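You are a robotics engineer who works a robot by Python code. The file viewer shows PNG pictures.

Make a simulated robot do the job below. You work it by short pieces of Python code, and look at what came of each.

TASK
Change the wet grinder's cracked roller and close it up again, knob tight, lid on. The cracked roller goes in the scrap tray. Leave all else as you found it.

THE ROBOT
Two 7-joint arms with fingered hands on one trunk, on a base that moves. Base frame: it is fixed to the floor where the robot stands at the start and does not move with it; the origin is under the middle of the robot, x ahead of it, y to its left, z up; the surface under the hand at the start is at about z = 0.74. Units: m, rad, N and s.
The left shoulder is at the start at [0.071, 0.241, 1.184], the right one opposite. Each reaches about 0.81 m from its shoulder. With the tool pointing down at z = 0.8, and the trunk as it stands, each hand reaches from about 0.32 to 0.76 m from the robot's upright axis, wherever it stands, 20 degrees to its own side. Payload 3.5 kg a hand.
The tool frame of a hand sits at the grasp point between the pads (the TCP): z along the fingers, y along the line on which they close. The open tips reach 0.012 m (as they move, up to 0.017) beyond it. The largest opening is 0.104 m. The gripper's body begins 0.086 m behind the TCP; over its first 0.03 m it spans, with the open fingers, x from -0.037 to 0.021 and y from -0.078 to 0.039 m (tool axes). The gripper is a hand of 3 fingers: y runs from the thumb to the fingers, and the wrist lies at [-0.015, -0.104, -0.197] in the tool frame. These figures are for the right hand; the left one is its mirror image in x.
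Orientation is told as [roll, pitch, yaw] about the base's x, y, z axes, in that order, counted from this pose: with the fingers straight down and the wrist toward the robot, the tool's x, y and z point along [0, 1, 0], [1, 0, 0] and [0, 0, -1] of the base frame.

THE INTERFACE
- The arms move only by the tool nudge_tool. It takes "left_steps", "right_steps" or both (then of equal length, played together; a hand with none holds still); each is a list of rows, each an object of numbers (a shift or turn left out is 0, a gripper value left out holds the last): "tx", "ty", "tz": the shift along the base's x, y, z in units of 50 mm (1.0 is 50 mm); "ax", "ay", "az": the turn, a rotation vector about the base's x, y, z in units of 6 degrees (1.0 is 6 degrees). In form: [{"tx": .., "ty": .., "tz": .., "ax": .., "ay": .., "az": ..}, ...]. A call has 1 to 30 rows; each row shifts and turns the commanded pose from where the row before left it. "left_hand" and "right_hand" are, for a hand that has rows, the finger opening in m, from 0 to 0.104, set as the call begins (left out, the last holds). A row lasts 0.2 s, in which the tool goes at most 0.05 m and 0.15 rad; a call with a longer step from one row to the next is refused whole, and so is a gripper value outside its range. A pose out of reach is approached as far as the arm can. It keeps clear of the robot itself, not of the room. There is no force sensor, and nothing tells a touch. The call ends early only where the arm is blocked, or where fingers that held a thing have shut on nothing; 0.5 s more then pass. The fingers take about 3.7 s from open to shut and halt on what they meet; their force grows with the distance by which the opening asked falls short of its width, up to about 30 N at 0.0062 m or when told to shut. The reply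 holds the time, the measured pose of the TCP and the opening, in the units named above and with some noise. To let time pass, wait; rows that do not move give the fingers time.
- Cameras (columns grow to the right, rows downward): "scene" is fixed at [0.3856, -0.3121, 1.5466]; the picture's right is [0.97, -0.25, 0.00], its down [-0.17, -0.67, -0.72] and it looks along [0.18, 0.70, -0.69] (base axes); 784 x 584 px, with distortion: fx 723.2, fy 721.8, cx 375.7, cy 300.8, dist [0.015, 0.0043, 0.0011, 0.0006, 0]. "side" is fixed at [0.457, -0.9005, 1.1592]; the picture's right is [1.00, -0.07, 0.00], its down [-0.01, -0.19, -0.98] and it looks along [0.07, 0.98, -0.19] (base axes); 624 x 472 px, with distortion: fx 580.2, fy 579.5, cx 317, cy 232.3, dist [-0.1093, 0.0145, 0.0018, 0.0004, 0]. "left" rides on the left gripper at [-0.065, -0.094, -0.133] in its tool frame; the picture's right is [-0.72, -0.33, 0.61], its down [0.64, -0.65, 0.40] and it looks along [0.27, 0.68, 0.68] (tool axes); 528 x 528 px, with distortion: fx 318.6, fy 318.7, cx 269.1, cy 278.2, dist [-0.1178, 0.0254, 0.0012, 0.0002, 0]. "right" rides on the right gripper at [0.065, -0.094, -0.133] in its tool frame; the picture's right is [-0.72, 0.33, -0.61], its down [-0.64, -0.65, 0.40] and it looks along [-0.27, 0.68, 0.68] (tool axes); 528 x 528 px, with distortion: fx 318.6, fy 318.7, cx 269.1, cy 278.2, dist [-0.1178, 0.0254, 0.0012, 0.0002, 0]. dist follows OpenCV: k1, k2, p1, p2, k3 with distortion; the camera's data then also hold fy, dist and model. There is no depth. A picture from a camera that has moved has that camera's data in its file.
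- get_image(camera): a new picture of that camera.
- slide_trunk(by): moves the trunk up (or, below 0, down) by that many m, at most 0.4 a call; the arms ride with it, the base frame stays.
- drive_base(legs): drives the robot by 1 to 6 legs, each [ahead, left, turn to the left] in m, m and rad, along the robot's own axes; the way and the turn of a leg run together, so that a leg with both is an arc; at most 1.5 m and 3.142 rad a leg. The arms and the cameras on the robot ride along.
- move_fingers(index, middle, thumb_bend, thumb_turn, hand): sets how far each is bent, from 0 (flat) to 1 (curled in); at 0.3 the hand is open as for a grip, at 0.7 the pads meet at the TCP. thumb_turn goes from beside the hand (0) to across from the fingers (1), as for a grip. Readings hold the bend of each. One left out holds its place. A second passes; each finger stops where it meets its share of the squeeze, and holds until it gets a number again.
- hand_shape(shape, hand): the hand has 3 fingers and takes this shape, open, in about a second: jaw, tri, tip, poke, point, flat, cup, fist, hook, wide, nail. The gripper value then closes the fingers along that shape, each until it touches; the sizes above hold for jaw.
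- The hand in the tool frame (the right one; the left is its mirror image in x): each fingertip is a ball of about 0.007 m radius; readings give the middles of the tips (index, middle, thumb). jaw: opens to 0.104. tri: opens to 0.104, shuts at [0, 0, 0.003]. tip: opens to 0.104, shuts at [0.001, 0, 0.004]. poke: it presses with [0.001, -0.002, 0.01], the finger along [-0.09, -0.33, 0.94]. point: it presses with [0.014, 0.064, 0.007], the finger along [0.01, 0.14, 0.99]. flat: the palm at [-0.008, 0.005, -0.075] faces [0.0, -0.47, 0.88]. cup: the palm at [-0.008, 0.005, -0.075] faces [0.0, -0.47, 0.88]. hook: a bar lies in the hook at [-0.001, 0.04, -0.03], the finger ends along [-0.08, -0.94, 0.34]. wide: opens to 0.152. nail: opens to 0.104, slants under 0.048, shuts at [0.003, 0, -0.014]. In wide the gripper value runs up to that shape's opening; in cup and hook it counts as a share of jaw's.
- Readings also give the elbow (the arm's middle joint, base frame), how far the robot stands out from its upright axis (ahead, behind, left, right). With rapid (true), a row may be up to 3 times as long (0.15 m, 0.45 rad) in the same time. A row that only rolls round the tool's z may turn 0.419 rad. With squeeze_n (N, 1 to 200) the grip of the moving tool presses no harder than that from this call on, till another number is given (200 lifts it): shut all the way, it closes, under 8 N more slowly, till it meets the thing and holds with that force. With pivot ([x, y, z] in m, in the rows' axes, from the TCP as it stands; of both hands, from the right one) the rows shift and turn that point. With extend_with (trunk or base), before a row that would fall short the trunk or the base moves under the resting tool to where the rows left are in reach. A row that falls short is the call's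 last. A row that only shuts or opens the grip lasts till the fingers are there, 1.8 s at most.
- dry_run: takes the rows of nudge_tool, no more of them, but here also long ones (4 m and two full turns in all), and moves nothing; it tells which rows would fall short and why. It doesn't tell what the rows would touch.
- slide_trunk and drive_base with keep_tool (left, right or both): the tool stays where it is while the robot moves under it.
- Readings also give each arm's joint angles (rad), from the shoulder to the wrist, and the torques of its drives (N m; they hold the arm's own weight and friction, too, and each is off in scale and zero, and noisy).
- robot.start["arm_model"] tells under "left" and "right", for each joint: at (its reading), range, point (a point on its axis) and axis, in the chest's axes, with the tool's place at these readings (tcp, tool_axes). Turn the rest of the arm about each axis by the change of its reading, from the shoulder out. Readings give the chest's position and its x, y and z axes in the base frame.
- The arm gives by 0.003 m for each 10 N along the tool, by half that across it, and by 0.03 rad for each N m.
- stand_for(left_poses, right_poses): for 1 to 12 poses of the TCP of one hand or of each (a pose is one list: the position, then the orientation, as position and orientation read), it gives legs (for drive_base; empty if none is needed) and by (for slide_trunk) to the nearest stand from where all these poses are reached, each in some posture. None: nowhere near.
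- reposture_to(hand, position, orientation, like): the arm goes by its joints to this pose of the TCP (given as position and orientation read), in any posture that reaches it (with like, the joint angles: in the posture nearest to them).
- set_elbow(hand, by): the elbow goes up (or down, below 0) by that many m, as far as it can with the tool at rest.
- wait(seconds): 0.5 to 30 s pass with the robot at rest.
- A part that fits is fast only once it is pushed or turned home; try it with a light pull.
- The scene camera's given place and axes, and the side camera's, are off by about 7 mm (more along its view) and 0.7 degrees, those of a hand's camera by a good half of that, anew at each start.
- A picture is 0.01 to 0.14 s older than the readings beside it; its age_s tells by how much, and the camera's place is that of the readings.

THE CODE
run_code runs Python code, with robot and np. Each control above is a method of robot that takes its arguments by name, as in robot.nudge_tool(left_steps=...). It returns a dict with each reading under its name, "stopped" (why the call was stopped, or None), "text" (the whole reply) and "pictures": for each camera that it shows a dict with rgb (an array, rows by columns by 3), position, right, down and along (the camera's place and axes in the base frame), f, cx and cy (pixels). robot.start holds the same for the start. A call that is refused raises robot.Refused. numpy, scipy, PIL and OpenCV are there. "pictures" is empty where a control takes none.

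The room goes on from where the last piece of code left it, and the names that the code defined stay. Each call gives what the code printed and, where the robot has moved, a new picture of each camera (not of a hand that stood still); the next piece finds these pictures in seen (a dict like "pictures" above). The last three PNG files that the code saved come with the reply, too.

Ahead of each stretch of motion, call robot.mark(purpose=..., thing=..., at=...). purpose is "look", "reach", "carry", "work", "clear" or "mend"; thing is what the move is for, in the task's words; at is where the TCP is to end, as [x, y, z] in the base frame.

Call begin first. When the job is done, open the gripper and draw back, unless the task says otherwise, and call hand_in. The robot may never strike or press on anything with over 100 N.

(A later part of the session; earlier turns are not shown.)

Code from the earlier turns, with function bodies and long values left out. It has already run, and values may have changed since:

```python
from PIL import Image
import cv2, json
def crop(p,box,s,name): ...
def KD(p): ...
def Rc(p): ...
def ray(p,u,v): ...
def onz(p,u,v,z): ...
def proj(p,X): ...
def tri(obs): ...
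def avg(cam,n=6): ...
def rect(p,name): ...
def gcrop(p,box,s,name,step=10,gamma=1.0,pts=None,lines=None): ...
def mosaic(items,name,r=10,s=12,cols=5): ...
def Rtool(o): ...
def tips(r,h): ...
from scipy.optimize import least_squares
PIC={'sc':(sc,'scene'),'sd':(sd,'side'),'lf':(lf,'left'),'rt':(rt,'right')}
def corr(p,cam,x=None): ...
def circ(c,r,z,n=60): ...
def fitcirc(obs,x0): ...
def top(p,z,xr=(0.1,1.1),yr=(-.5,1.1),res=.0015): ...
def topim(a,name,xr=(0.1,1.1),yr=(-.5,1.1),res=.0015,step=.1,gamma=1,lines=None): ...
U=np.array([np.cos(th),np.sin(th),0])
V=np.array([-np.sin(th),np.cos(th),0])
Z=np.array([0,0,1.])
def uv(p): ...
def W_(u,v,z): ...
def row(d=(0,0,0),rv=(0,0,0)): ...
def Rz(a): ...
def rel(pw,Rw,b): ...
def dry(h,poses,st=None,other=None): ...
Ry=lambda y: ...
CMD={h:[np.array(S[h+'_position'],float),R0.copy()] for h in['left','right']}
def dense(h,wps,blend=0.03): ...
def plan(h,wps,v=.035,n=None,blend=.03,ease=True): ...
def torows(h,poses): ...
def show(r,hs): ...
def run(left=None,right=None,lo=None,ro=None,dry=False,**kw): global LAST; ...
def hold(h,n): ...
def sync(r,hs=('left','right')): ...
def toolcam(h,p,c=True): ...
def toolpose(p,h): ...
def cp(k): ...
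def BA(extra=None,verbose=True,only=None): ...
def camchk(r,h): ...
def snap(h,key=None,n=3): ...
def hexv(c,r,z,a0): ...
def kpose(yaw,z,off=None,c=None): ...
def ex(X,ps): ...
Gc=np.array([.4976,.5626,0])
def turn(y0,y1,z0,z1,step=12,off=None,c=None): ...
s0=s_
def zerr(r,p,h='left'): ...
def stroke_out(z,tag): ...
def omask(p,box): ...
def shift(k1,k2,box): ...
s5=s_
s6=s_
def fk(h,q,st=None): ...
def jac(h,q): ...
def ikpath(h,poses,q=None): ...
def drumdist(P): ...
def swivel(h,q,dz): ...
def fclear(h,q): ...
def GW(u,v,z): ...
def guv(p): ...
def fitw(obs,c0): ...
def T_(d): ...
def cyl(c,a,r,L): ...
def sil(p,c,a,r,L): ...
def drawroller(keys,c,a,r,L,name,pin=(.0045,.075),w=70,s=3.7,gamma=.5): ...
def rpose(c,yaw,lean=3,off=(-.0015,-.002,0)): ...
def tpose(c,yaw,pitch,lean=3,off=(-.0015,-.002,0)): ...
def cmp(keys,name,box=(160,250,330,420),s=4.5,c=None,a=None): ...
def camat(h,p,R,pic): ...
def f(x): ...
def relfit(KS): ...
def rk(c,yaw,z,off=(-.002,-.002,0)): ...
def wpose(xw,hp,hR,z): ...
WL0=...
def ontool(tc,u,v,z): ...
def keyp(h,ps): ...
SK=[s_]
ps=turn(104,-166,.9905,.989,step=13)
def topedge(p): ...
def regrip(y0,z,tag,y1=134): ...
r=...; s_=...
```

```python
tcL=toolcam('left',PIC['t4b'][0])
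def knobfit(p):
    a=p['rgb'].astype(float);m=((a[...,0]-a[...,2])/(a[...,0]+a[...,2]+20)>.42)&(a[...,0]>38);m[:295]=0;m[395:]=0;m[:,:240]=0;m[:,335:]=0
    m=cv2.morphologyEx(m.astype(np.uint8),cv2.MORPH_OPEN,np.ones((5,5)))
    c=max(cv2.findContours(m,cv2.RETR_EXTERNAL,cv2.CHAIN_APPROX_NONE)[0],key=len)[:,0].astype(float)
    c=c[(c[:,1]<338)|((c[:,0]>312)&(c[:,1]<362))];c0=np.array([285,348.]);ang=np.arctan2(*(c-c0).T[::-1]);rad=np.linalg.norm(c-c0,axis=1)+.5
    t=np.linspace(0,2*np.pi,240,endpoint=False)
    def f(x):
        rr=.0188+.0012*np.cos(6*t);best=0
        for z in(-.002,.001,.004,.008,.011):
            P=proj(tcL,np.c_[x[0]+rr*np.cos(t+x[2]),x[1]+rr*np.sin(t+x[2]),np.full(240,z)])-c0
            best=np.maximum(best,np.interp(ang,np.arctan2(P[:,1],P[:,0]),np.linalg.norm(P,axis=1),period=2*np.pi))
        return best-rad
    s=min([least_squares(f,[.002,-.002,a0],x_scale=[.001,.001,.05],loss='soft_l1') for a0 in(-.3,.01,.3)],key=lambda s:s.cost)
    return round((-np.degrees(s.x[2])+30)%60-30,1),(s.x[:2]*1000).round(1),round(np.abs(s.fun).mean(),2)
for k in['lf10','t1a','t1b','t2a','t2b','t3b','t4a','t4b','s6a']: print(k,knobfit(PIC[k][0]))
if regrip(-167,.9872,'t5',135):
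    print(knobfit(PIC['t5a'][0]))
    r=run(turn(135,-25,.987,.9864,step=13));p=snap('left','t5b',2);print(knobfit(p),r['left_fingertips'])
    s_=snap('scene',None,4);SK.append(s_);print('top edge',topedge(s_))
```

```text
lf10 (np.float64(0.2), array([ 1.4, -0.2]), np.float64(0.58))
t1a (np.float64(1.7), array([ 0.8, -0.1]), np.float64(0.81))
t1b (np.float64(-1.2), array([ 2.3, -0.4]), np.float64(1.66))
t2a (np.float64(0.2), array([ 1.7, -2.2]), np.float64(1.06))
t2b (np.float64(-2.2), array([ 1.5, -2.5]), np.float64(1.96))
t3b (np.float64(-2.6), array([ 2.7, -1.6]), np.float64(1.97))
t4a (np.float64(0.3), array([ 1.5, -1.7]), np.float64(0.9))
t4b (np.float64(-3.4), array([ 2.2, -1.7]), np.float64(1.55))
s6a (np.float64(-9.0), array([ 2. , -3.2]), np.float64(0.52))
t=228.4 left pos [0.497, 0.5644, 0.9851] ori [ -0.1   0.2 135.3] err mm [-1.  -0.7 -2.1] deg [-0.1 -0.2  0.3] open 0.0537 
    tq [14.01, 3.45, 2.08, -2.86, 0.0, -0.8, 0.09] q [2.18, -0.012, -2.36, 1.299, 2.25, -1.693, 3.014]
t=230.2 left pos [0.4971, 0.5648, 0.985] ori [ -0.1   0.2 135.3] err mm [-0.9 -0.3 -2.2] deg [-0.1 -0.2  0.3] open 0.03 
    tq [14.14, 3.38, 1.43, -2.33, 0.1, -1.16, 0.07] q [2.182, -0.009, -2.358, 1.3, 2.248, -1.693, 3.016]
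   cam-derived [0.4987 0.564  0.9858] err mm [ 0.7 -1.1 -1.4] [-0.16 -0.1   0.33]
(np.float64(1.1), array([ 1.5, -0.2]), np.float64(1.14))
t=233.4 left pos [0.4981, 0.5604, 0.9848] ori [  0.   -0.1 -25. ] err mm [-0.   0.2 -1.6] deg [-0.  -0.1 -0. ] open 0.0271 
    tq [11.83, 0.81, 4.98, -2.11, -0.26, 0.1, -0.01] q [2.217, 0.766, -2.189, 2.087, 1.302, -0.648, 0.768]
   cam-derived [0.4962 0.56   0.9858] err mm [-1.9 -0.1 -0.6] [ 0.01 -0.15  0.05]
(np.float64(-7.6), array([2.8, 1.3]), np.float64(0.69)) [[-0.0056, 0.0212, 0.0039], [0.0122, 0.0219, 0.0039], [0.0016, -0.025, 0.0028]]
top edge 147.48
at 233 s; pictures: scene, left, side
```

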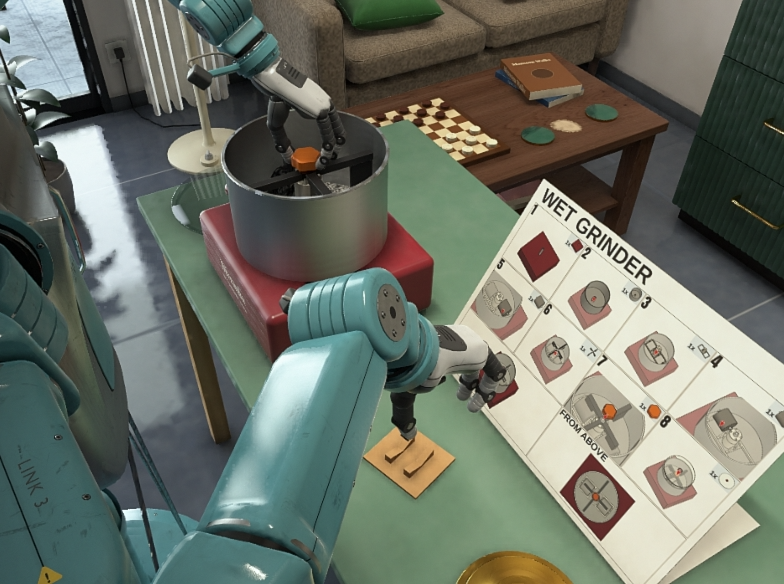

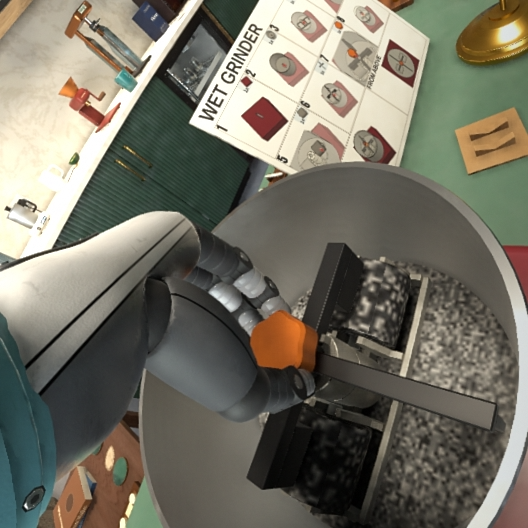

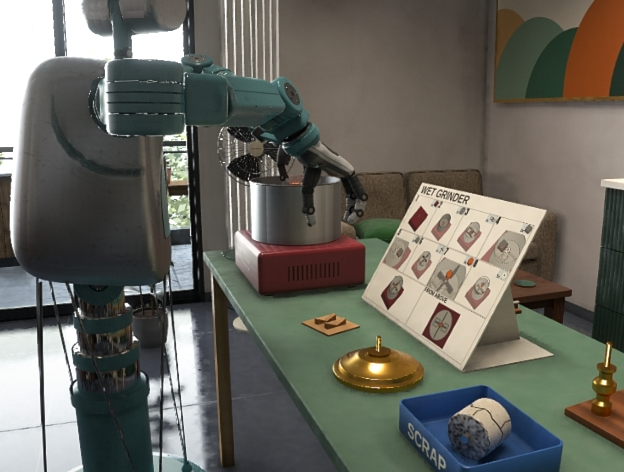

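```python
y=-25;base=-7.6;keys=['t5b']
while y>-150:
    r=run(turn(y,y-22,.9864,.9864,step=8));y-=22
    k=f't5_{-y}';p=snap('left',k,2);kf=knobfit(p);keys.append(k);print(y,kf,r['left_fingertips'])
    if r['stopped'] or abs(kf[0]-base)>5 or abs(np.degrees(r['left_orientation'][2])-y)>.7: break
    base=kf[0]
s_=snap('scene',None,4);SK.append(s_);print('top edge',topedge(s_))
keys=keys[-4:]
crop(np.hstack([PIC[k][0]['rgb'][290:410,230:350] for k in keys]),(0,0,120*len(keys),120),3.3,'b.png')
crop(np.hstack([p['rgb'][125:195,275:335] for p in[PIC['scK'][0],SK[-2],SK[-1]]]),(0,0,180,70),8,'c.png')
```

```text
t=234.8 left pos [0.4963, 0.5601, 0.9845] ori [ -0.2  -0.3 -46.9] err mm [-0.9 -0.  -1.9] deg [-0.4 -0.1  0.1] open 0.0272 
    tq [11.43, -0.11, 5.65, -0.91, 0.21, 0.31, 0.01] q [2.093, 0.819, -2.061, 1.946, 1.785, -0.641, -0.07]
   cam-derived [0.4961 0.5625 0.9853] err mm [-1.   2.3 -1.1] [-0.26 -0.08  0.3 ]
-47 (np.float64(-8.3), array([2. , 0.8]), np.float64(1.0)) [[-0.0051, 0.0203, 0.004], [0.0118, 0.0212, 0.0036], [0.0001, -0.025, 0.0028]]
t=236.0 left pos [0.4954, 0.5599, 0.985] ori [ -0.1  -0.4 -68.9] err mm [-0.9 -0.6 -1.4] deg [-0.4 -0.1  0.1] open 0.0269 
    tq [12.33, -0.6, 6.29, 0.4, 1.14, -0.09, 0.13] q [1.937, 0.796, -1.881, 1.765, 2.117, -0.86, -0.723]
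   cam-derived [0.4966 0.5616 0.9851] err mm [ 0.3  1.1 -1.3] [-0.37 -0.15  0.3 ]
-69 (np.float64(-6.3), array([2.1, 0.4]), np.float64(1.05)) [[-0.0051, 0.0203, 0.004], [0.0118, 0.0212, 0.0036], [0.0001, -0.025, 0.0028]]
t=237.1 left pos [0.4966, 0.5609, 0.9856] ori [  0.2  -0.2 -90.8] err mm [ 1.  -0.2 -0.8] deg [-0.2 -0.2  0.2] open 0.0268 
    tq [12.6, -1.06, 5.93, 0.39, 1.33, -0.32, 0.1] q [1.831, 0.7, -1.751, 1.564, 2.25, -1.148, -1.161]
   cam-derived [0.4953 0.5624 0.9849] err mm [-0.2  1.2 -1.5] [-0.37 -0.3   0.3 ]
-91 (np.float64(-0.8), array([ 1.6, -0. ]), np.float64(1.04)) [[-0.0057, 0.0208, 0.0036], [0.0118, 0.0212, 0.0036], [-0.002, -0.0249, 0.0032]]
top edge 146.58
at 237 s; pictures: scene, left, side, b.png, c.png
```

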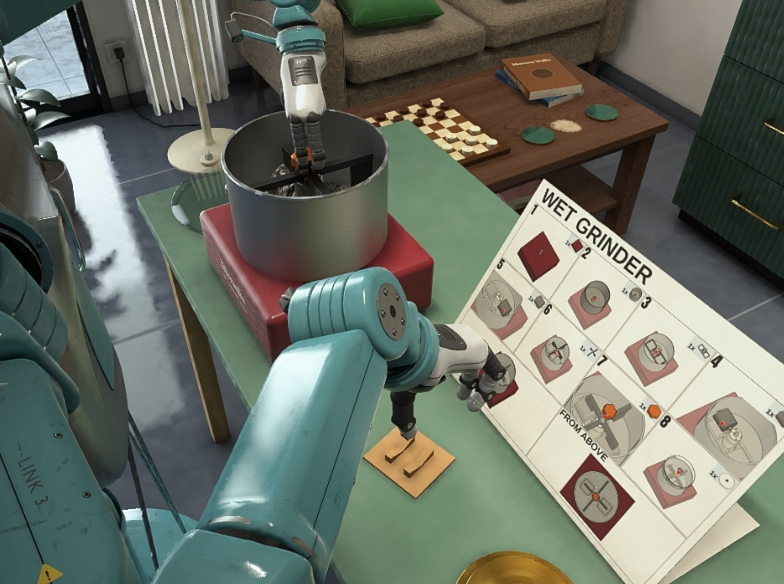

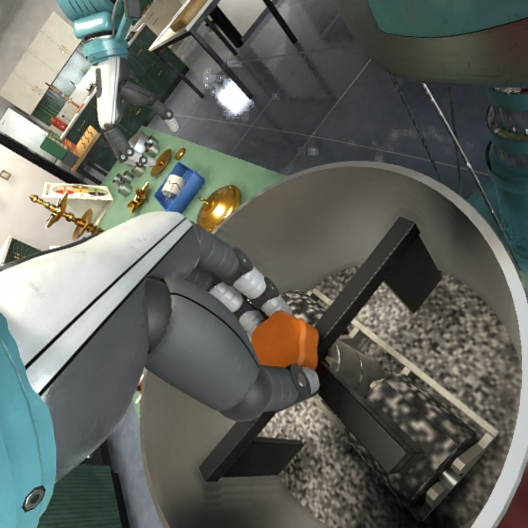

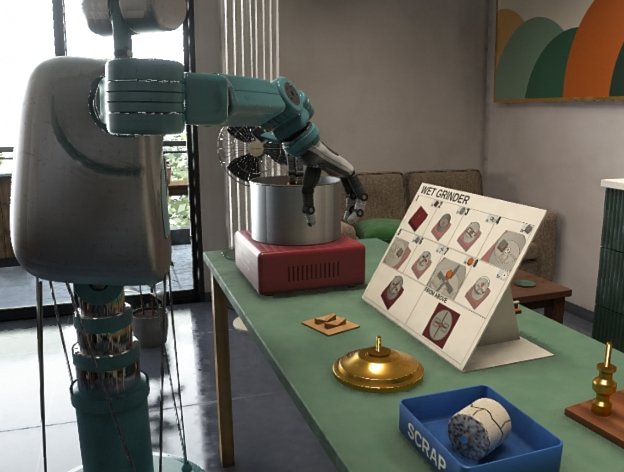

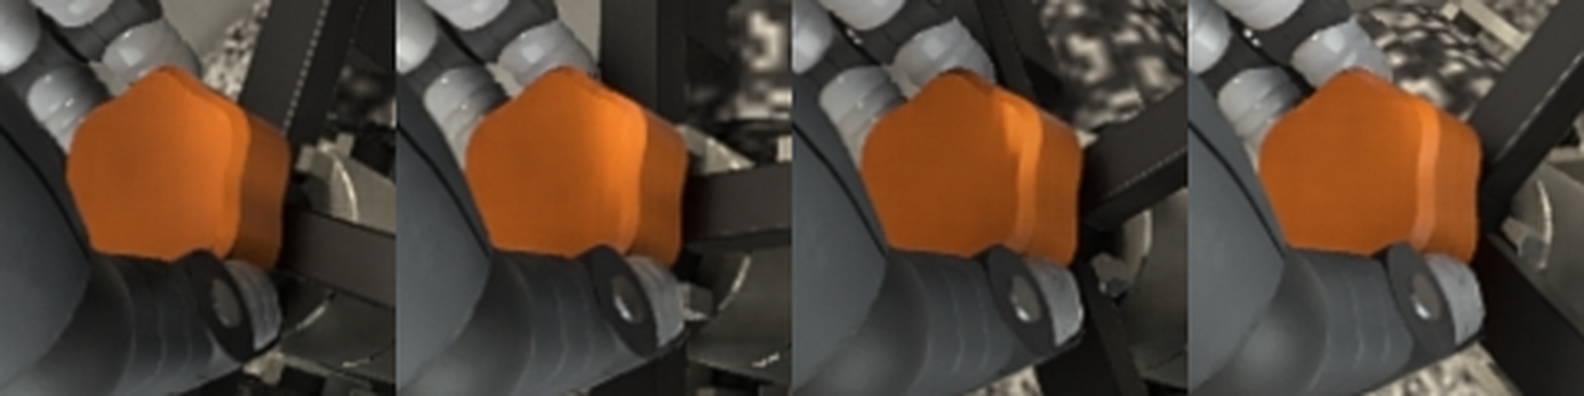

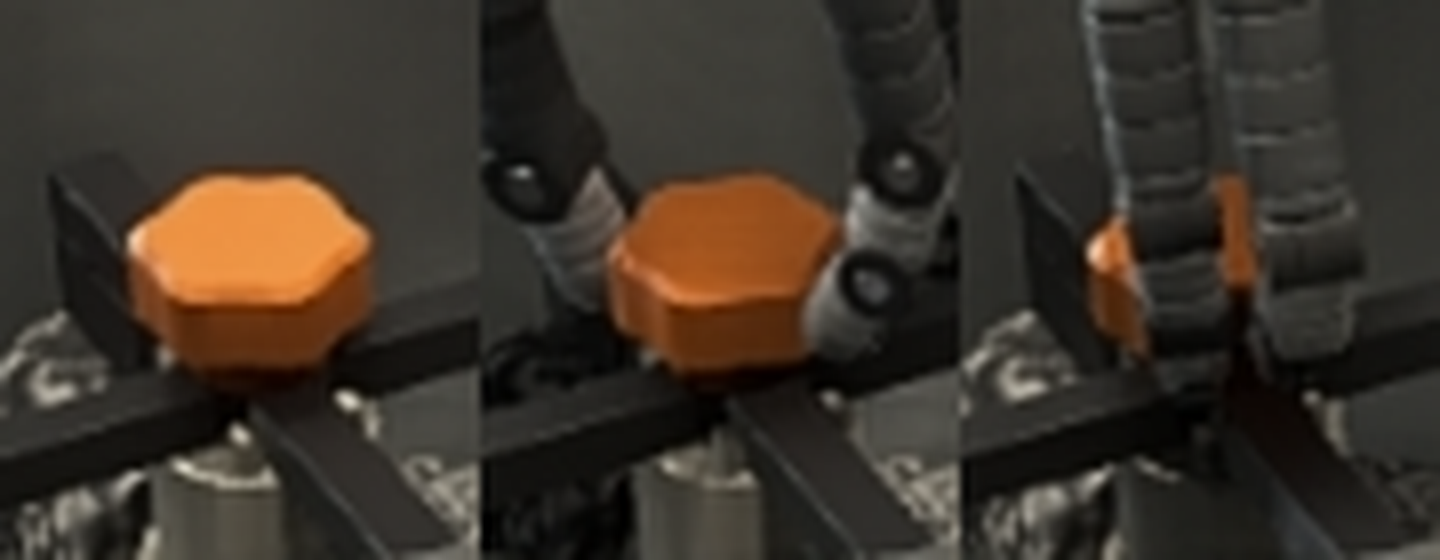

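```python
def tight(dy):
    global y
    r=run(turn(y,y-dy,.9864,.9864,step=6));y-=dy
    k=f't5_{-y}';p=snap('left',k,2);kf=knobfit(p);keys.append(k);ka=np.degrees(r['left_orientation'][2])+kf[0];print('hand',y,'knob',round(ka,1),kf,r['left_fingertips']);return ka,r
ka=-91.6
while y>-150:
    k2,r=tight(15)
    if r['stopped'] or ka-k2<8: break
    ka=k2
keys=keys[-4:]
crop(np.hstack([PIC[k][0]['rgb'][290:410,230:350] for k in keys]),(0,0,120*len(keys),120),3.3,'b.png')
```

```text
t=238.4 left pos [0.4965, 0.5614, 0.9854] ori [   0.    -0.1 -105.7] err mm [ 1.2 -0.3 -1. ] deg [-0.1  0.   0.3] open 0.0269 
    tq [12.85, 0.2, 5.36, 1.53, 1.4, -0.53, 0.03] q [1.815, 0.609, -1.735, 1.428, 2.307, -1.333, -1.412]
   cam-derived [0.4951 0.562  0.9844] err mm [-0.1  0.3 -2. ] [-0.16  0.07  0.49]
hand -106 knob -108.9 (np.float64(-3.2), array([1.4, 0.1]), np.float64(0.91)) [[-0.0072, 0.0198, 0.0038], [0.0108, 0.0214, 0.0038], [0.0, -0.025, 0.0031]]
t=239.5 left pos [0.497, 0.5613, 0.9854] ori [   0.5   -0.1 -120.3] err mm [ 1.9 -1.  -1. ] deg [-0.3 -0.3  0.7] open 0.0269 
    tq [13.24, 0.84, 4.59, 0.71, 1.26, -1.32, 0.06] q [1.785, 0.52, -1.698, 1.306, 2.304, -1.518, -1.632]
   cam-derived [0.4961 0.562  0.9849] err mm [ 1.  -0.4 -1.5] [-0.38 -0.23  0.7 ]
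hand -121 knob -118.3 (np.float64(2.0), array([ 0.4, -0.1]), np.float64(0.84)) [[-0.0072, 0.0198, 0.0038], [0.0114, 0.0197, 0.0036], [-0.0033, -0.0249, 0.0024]]
t=240.6 left pos [0.4971, 0.5614, 0.9856] ori [   0.4   -0.1 -135.2] err mm [ 2.  -1.6 -0.8] deg [-0.3 -0.2  0.8] open 0.0268 
    tq [14.63, 1.96, 4.62, 0.34, 1.06, -1.75, -0.04] q [1.791, 0.422, -1.714, 1.194, 2.297, -1.677, -1.855]
   cam-derived [0.4964 0.5624 0.9842] err mm [ 1.3 -0.6 -2.2] [-0.26 -0.25  0.86]
hand -136 knob -141.7 (np.float64(-6.5), array([ 0.9, -0.5]), np.float64(2.88)) [[-0.0055, 0.0197, 0.0041], [0.0101, 0.019, 0.003], [-0.0041, -0.025, 0.0028]]
t=241.9 left pos [0.4956, 0.5613, 0.9849] ori [   0.4   -0.1 -150.2] err mm [ 0.3 -2.3 -1.5] deg [-0.4 -0.1  0.8] open 0.0265 
    tq [15.69, 0.54, 4.15, 0.35, 1.27, -1.64, -0.18] q [1.794, 0.333, -1.731, 1.108, 2.258, -1.815, -2.08]
   cam-derived [0.4959 0.5632 0.984 ] err mm [ 0.6 -0.4 -2.4] [-0.37 -0.1   0.92]
hand -151 knob -157.7 (np.float64(-7.5), array([ 0.9, -0.8]), np.float64(3.01)) [[-0.0055, 0.0197, 0.0041], [0.0104, 0.0203, 0.0039], [-0.0024, -0.0256, 0.0028]]
at 242 s; pictures: scene, left, side, b.png
```

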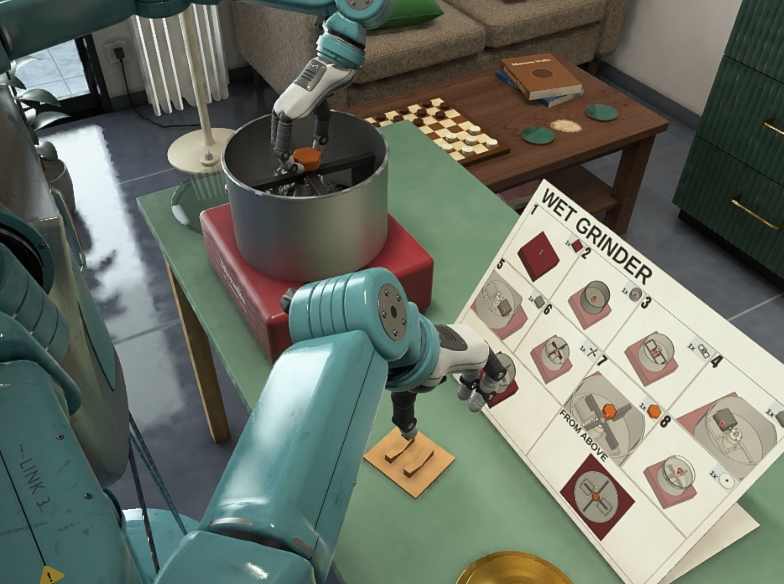

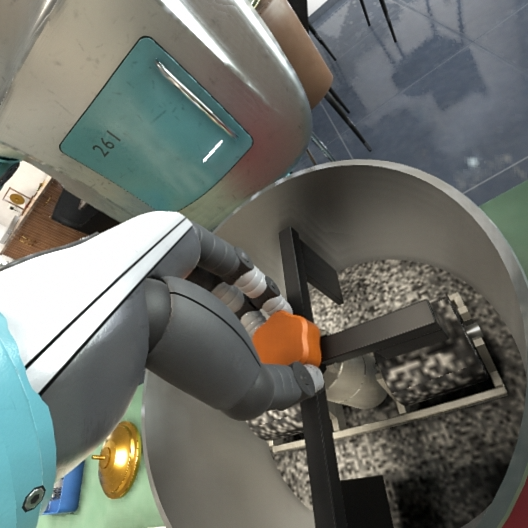

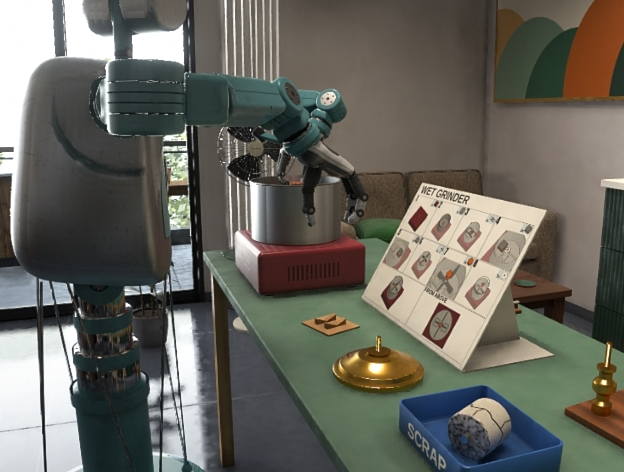

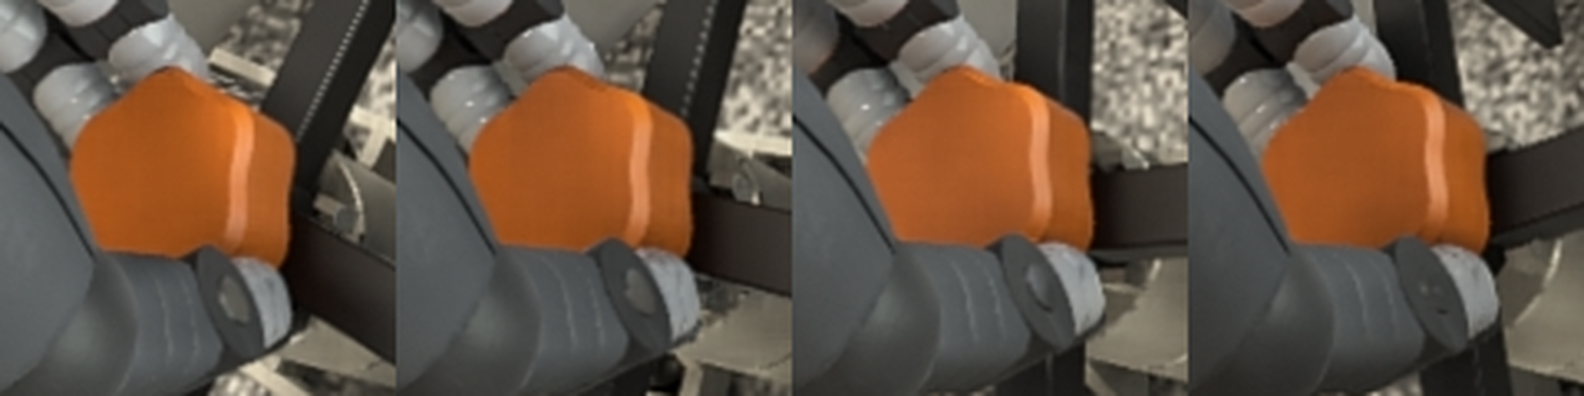

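```python
def knobfit(p):
    a=p['rgb'].astype(float);m=((a[...,0]-a[...,2])/(a[...,0]+a[...,2]+20)>.24)&(a[...,0]>70)&(a[...,0]>1.3*a[...,1]);m[:295]=0;m[395:]=0;m[:,:240]=0;m[:,335:]=0
    m=cv2.morphologyEx(m.astype(np.uint8),cv2.MORPH_CLOSE,cv2.getStructuringElement(cv2.MORPH_ELLIPSE,(7,7)))
    m=cv2.morphologyEx(m,cv2.MORPH_OPEN,cv2.getStructuringElement(cv2.MORPH_ELLIPSE,(7,7)))
    c=max(cv2.findContours(m,cv2.RETR_EXTERNAL,cv2.CHAIN_APPROX_NONE)[0],key=len)[:,0].astype(float)
    c=c[(c[:,1]<338)|((c[:,0]>312)&(c[:,1]<360))];c0=np.array([285,348.]);ang=np.arctan2(*(c-c0).T[::-1]);rad=np.linalg.norm(c-c0,axis=1)
    t=np.linspace(0,2*np.pi,240,endpoint=False)
    def f(x):
        rr=.0188+.0012*np.cos(6*t);best=0
        for z in(-.002,.001,.004,.008,.011):
            P=proj(tcL,np.c_[x[0]+rr*np.cos(t+x[2]),x[1]+rr*np.sin(t+x[2]),np.full(240,z)])-c0
            best=np.maximum(best,np.interp(ang,np.arctan2(P[:,1],P[:,0]),np.linalg.norm(P,axis=1),period=2*np.pi))
        return best-rad
    s=min([least_squares(f,[.002,-.002,a0],x_scale=[.001,.001,.05],loss='soft_l1') for a0 in(-.3,.01,.3)],key=lambda s:s.cost)
    return round(float((-np.degrees(s.x[2])+30)%60-30),1),(s.x[:2]*1000).round(1),round(float(np.abs(s.fun).mean()),2)
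for k in['lf10','lf11','t5_69','t5_91']+keys: print(k,knobfit(PIC[k][0]))
run([kpose(a,.9864) for a in range(-160,-215,-10)],dry=True)
s_=snap('scene',None,4);PIC['tmp']=(s_,'scene');print('grinder shift',shift('scR','tmp',(195,200,260,300)),shift('scR','tmp',(385,205,440,265)),'wiper',shift('scW','tmp',(345,145,380,185)))
l=cp(keys[-1]);gcrop(l,(200,160,528,528),3,'a.png',gamma=.55,lines=[proj(l,np.array(L)+.964*Z) for L in WL0],pts=proj(l,[GW(u,v,.884) for u in(-.037,.037) for v in(-.0925,.0925)]))
```

```text
lf10 (0.3, array([ 1.2, -0.1]), 0.61)
lf11 (-1.6, array([ 1.7, -0. ]), 0.4)
t5_69 (-2.9, array([2.3, 1.2]), 0.64)
t5_91 (-1.3, array([1.6, 0.6]), 0.68)
t5_106 (-3.0, array([1.3, 0.7]), 0.69)
t5_121 (1.8, array([0.6, 0.5]), 0.64)
t5_136 (4.5, array([-0.1,  0.3]), 0.65)
t5_151 (5.2, array([0.2, 0.2]), 0.58)
6 rows: ['every row is in reach']
grinder shift [5.4596 8.4855] [ 0.1153 -0.2363] wiper [ 1.007  -0.3575]
at 242 s; pictures: scene, side, a.png
```

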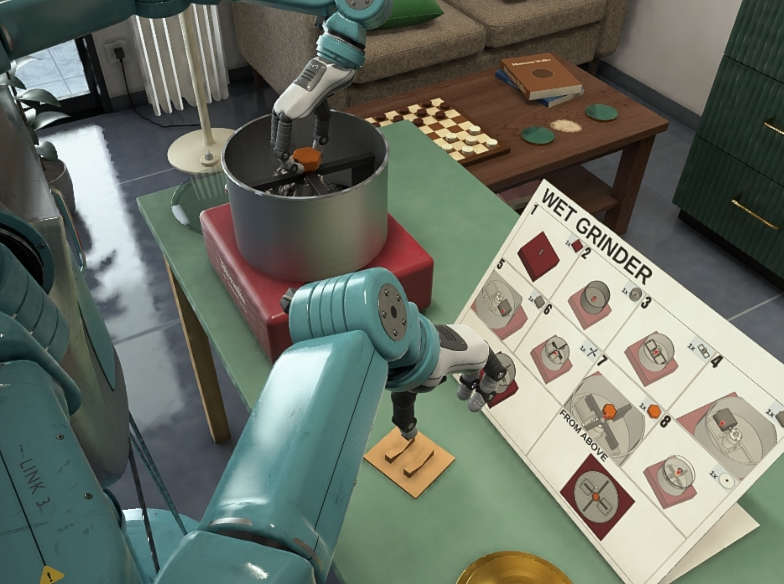

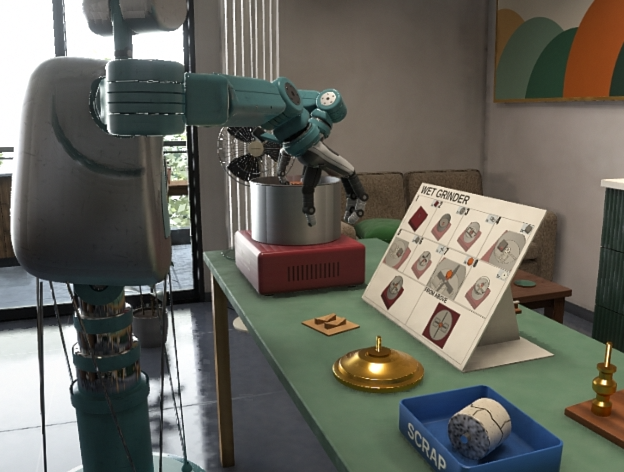

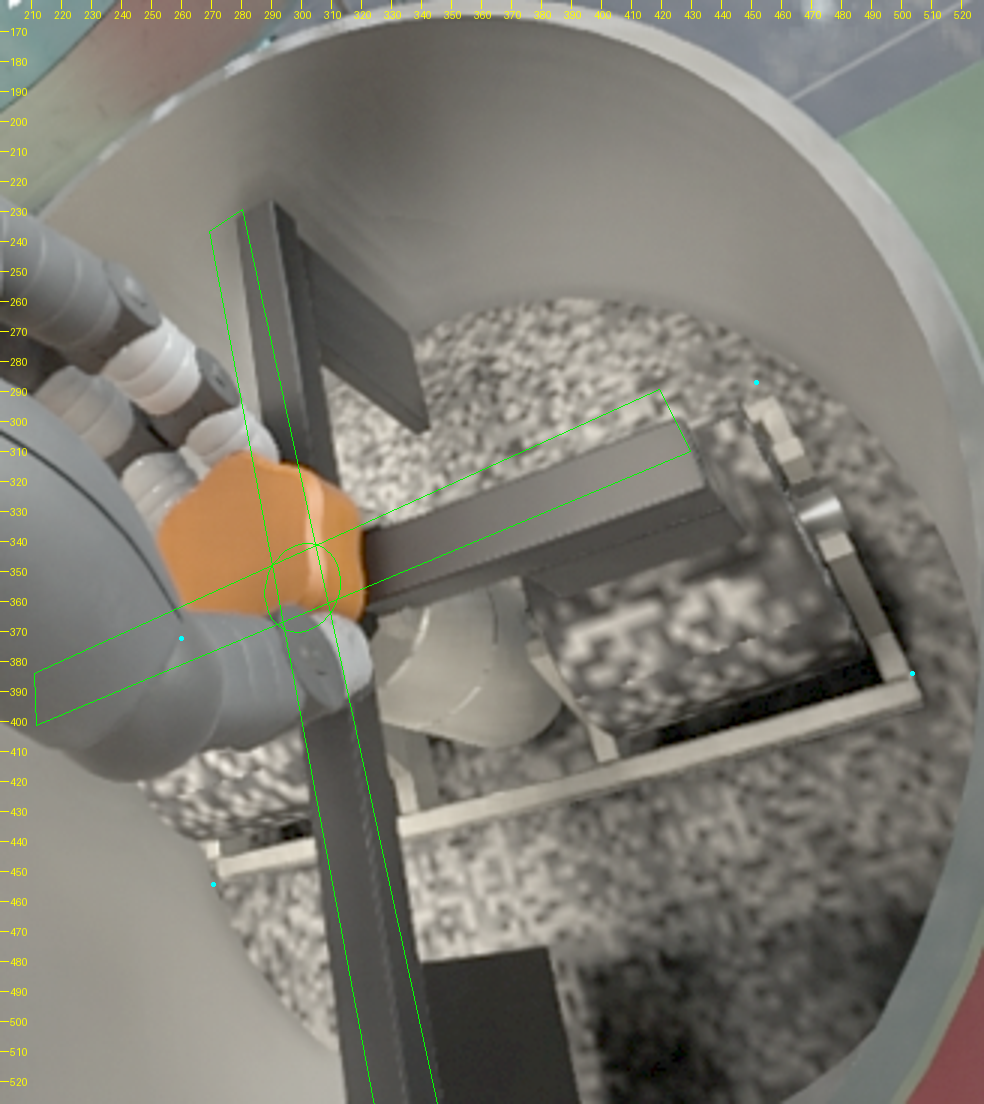

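```python
def topv(k,z,R=.115,res=.0005):
    l=cp(k);g=np.arange(-R,R,res);uu,vv=np.meshgrid(-g,-g,indexing='ij')
    P=Gc+uu[...,None]*U+vv[...,None]*V+z*Z;m=proj(l,P.reshape(-1,3)).reshape(*uu.shape,2).astype(np.float32)
    a=cv2.remap(l['rgb'],m[...,0],m[...,1],cv2.INTER_CUBIC);return (255*(a/255.)**.55).astype(np.uint8)
ims=[]
for k in['lf10','t5_91','t5_106','t5_121','t5_136','t5_151']:
    a=topv(k,.964);n=a.shape[0]//2
    for d in(-11,11): a[::4,n+d]=(0,255,0)
    for d in(-13,13): a[n+d,::4]=(0,255,0)
    ims.append(a)
Image.fromarray(np.vstack([np.hstack(ims[:3]),np.hstack(ims[3:])])).save('a.png')
Image.fromarray(np.hstack([topv(k,.8685,res=.00045) for k in['lf10','t5_106','t5_151']])).save('b.png')
print(shift('scK','tmp',(195,200,260,300)),shift('scK','tmp',(385,205,410,222)))
```

```text
[1.7506 2.629 ] [0.462  1.7969]
at 242 s; pictures: a.png, b.png
```

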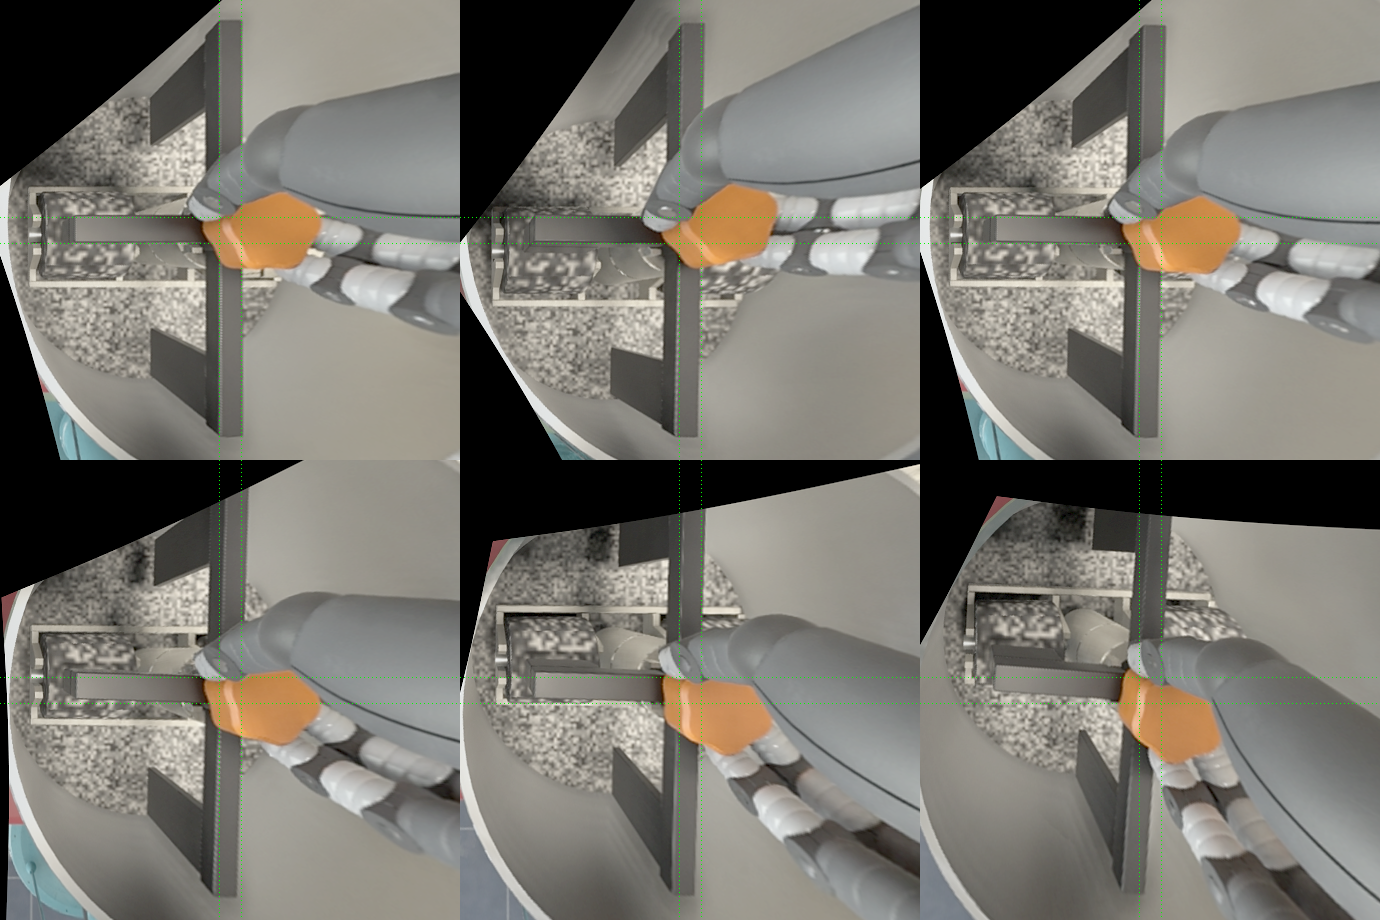

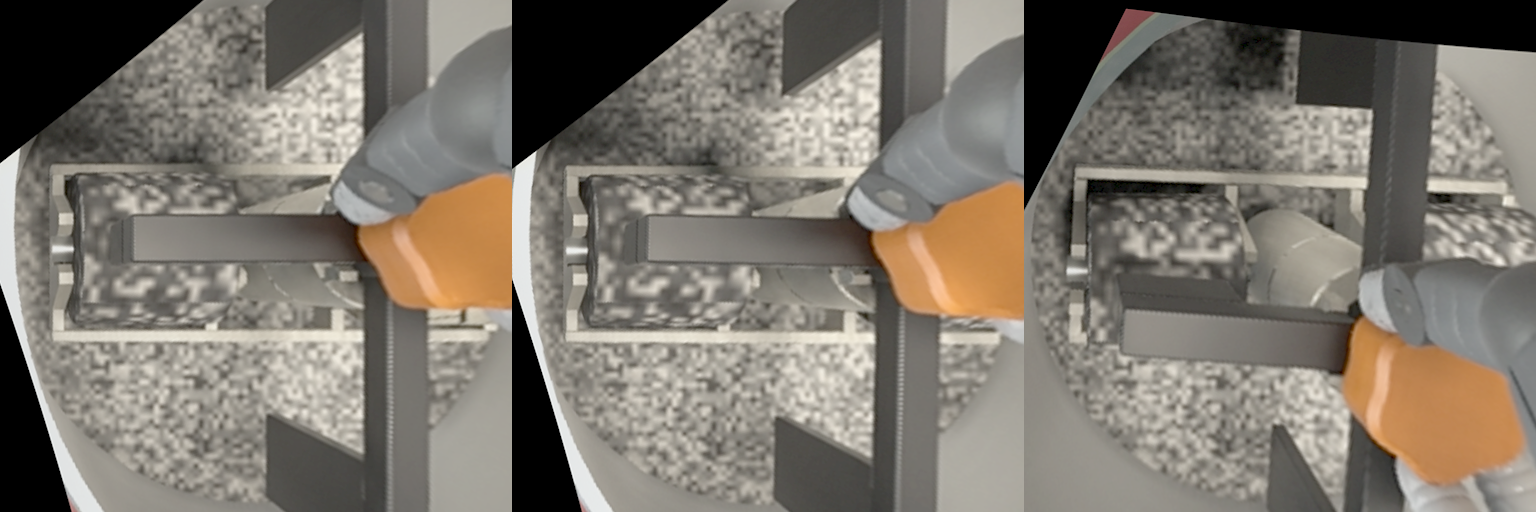

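```python
def redmask(p):
    a=p['rgb'].astype(float);return np.clip((a[...,0]-a[...,1])/(a[...,0]+a[...,1]+10)*6+.3,0,1)
m0=redmask(PIC['scK'][0]);m1=redmask(PIC['tmp'][0]);m2=redmask(SK[-1])
im=lambda a,b:(np.dstack([a,b,b])*255).astype(np.uint8)
crop(np.hstack([im(m0,m2)[190:375,190:445],im(m2,m1)[190:375,190:445]]),(0,0,510,185),3,'a.png')
d_=snap('side',None,4)
crop(im(redmask(PIC['sdK'][0]),redmask(d_))[220:305,225:375],(0,0,150,85),8,'b.png')
fl=lambda k:cv2.cvtColor(topv(k,.8685,res=.00045),cv2.COLOR_RGB2GRAY).astype(np.float32)
for k in['t5_106','t5_121','t5_136','t5_151']:
    a,b_=fl('lf10'),fl(k);o=[]
    for (x,y_) in[(170,110),(170,390)]:
        rr=cv2.matchTemplate(b_[y_-20:y_+60,x-20:x+80],a[y_:y_+40,x:x+60],cv2.TM_CCOEFF_NORMED);_,mx,_,loc=cv2.minMaxLoc(rr);o.append((loc[0]-20,loc[1]-20,round(mx,2)))
    print(k,o)
```

```text
t5_106 [(1, 4, 0.99), (1, 3, 0.99)]
t5_121 [(2, 2, 0.88), (0, 1, 0.99)]
t5_136 [(0, 2, 0.65), (-1, 0, 0.98)]
t5_151 [(-2, 2, 0.61), (-2, 0, 0.98)]
at 242 s; pictures: a.png, b.png
```

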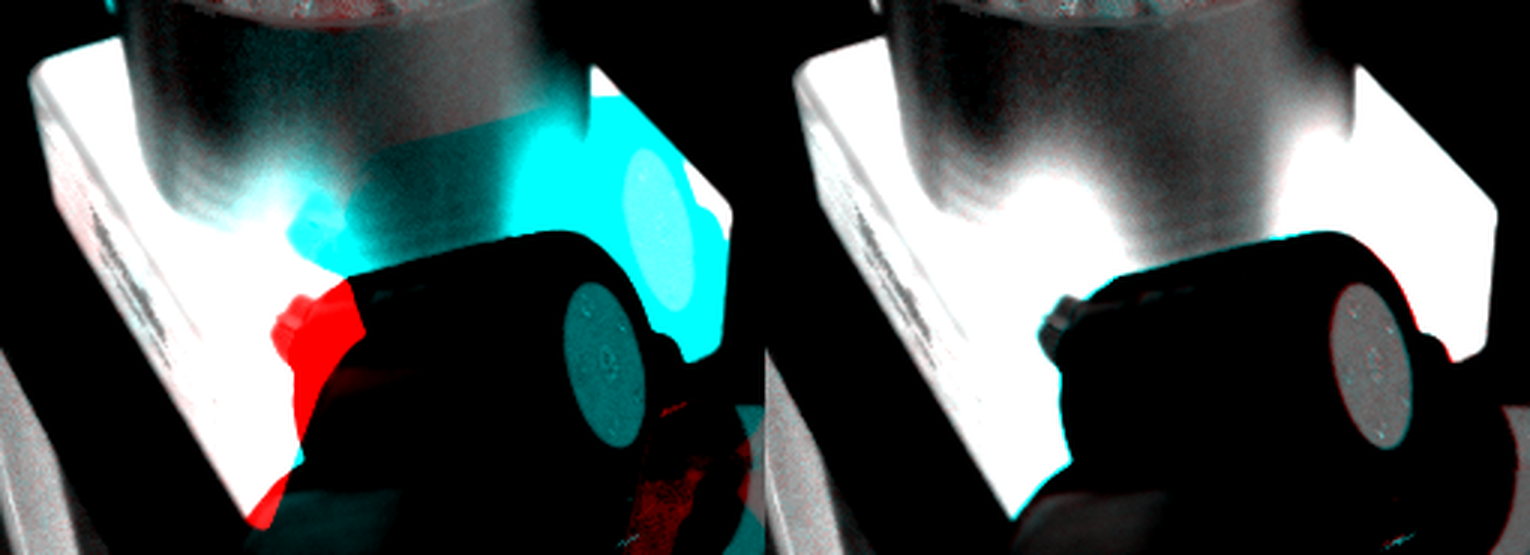

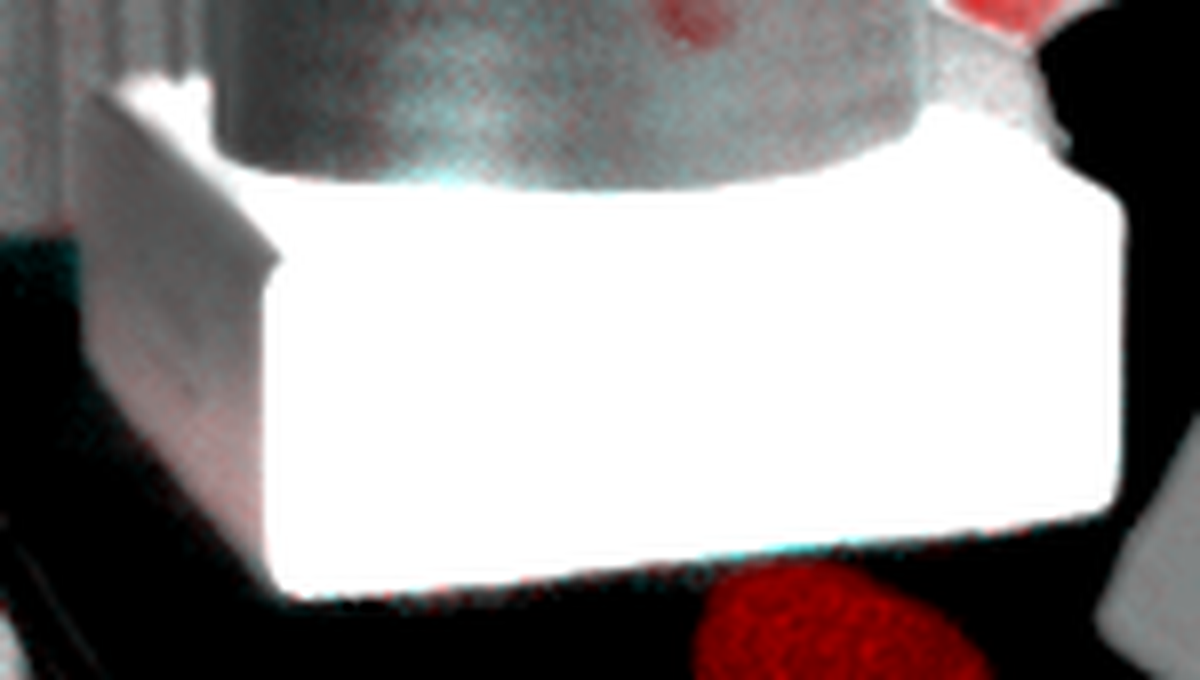

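```python
def wang(k):
    a=cv2.cvtColor(topv(k,.964),cv2.COLOR_RGB2GRAY).astype(float);n=a.shape[0]//2
    pr=a[n+185:n+200].mean(0);g=np.diff(pr[n-70:n+40]);i=np.argmax(g);x=(i+.5-70)-11.2
    return round(float(np.degrees(np.arctan2(x,192))),1)
print([(k,wang(k)) for k in['lf10','t5_91','t5_106','t5_121','t5_136','t5_151']])
k2,r=tight(10);print('wiper',wang(keys[-1]))
Image.fromarray(np.hstack([topv(k,.964,res=.0004) for k in keys[-2:]])).save('a.png')
crop(np.hstack([PIC[k][0]['rgb'][290:410,230:350] for k in keys[-3:]]),(0,0,360,120),4,'b.png')
```

```text
[('lf10', -6.7), ('t5_91', -8.2), ('t5_106', -8.2), ('t5_121', -8.5), ('t5_136', -8.8), ('t5_151', -11.7)]
t=243.0 left pos [0.4954, 0.5617, 0.9849] ori [   0.1   -0.3 -159.6] err mm [-0.1 -2.3 -1.5] deg [-0.2  0.2  1.4] open 0.0267 
    tq [15.51, 0.09, 4.14, 0.85, 1.03, -1.77, -0.31] q [1.789, 0.283, -1.728, 1.07, 2.21, -1.897, -2.211]
   cam-derived [0.4972 0.5641 0.9852] err mm [ 1.7  0.1 -1.2] [-0.23  0.11  1.71]
hand -161 knob -152.2 (7.4, array([0.3, 0.2]), 0.54) [[-0.0055, 0.0197, 0.0041], [0.0117, 0.0194, 0.0035], [-0.0039, -0.0251, 0.0031]]
wiper -14.5
at 243 s; pictures: scene, left, side, a.png, b.png
```

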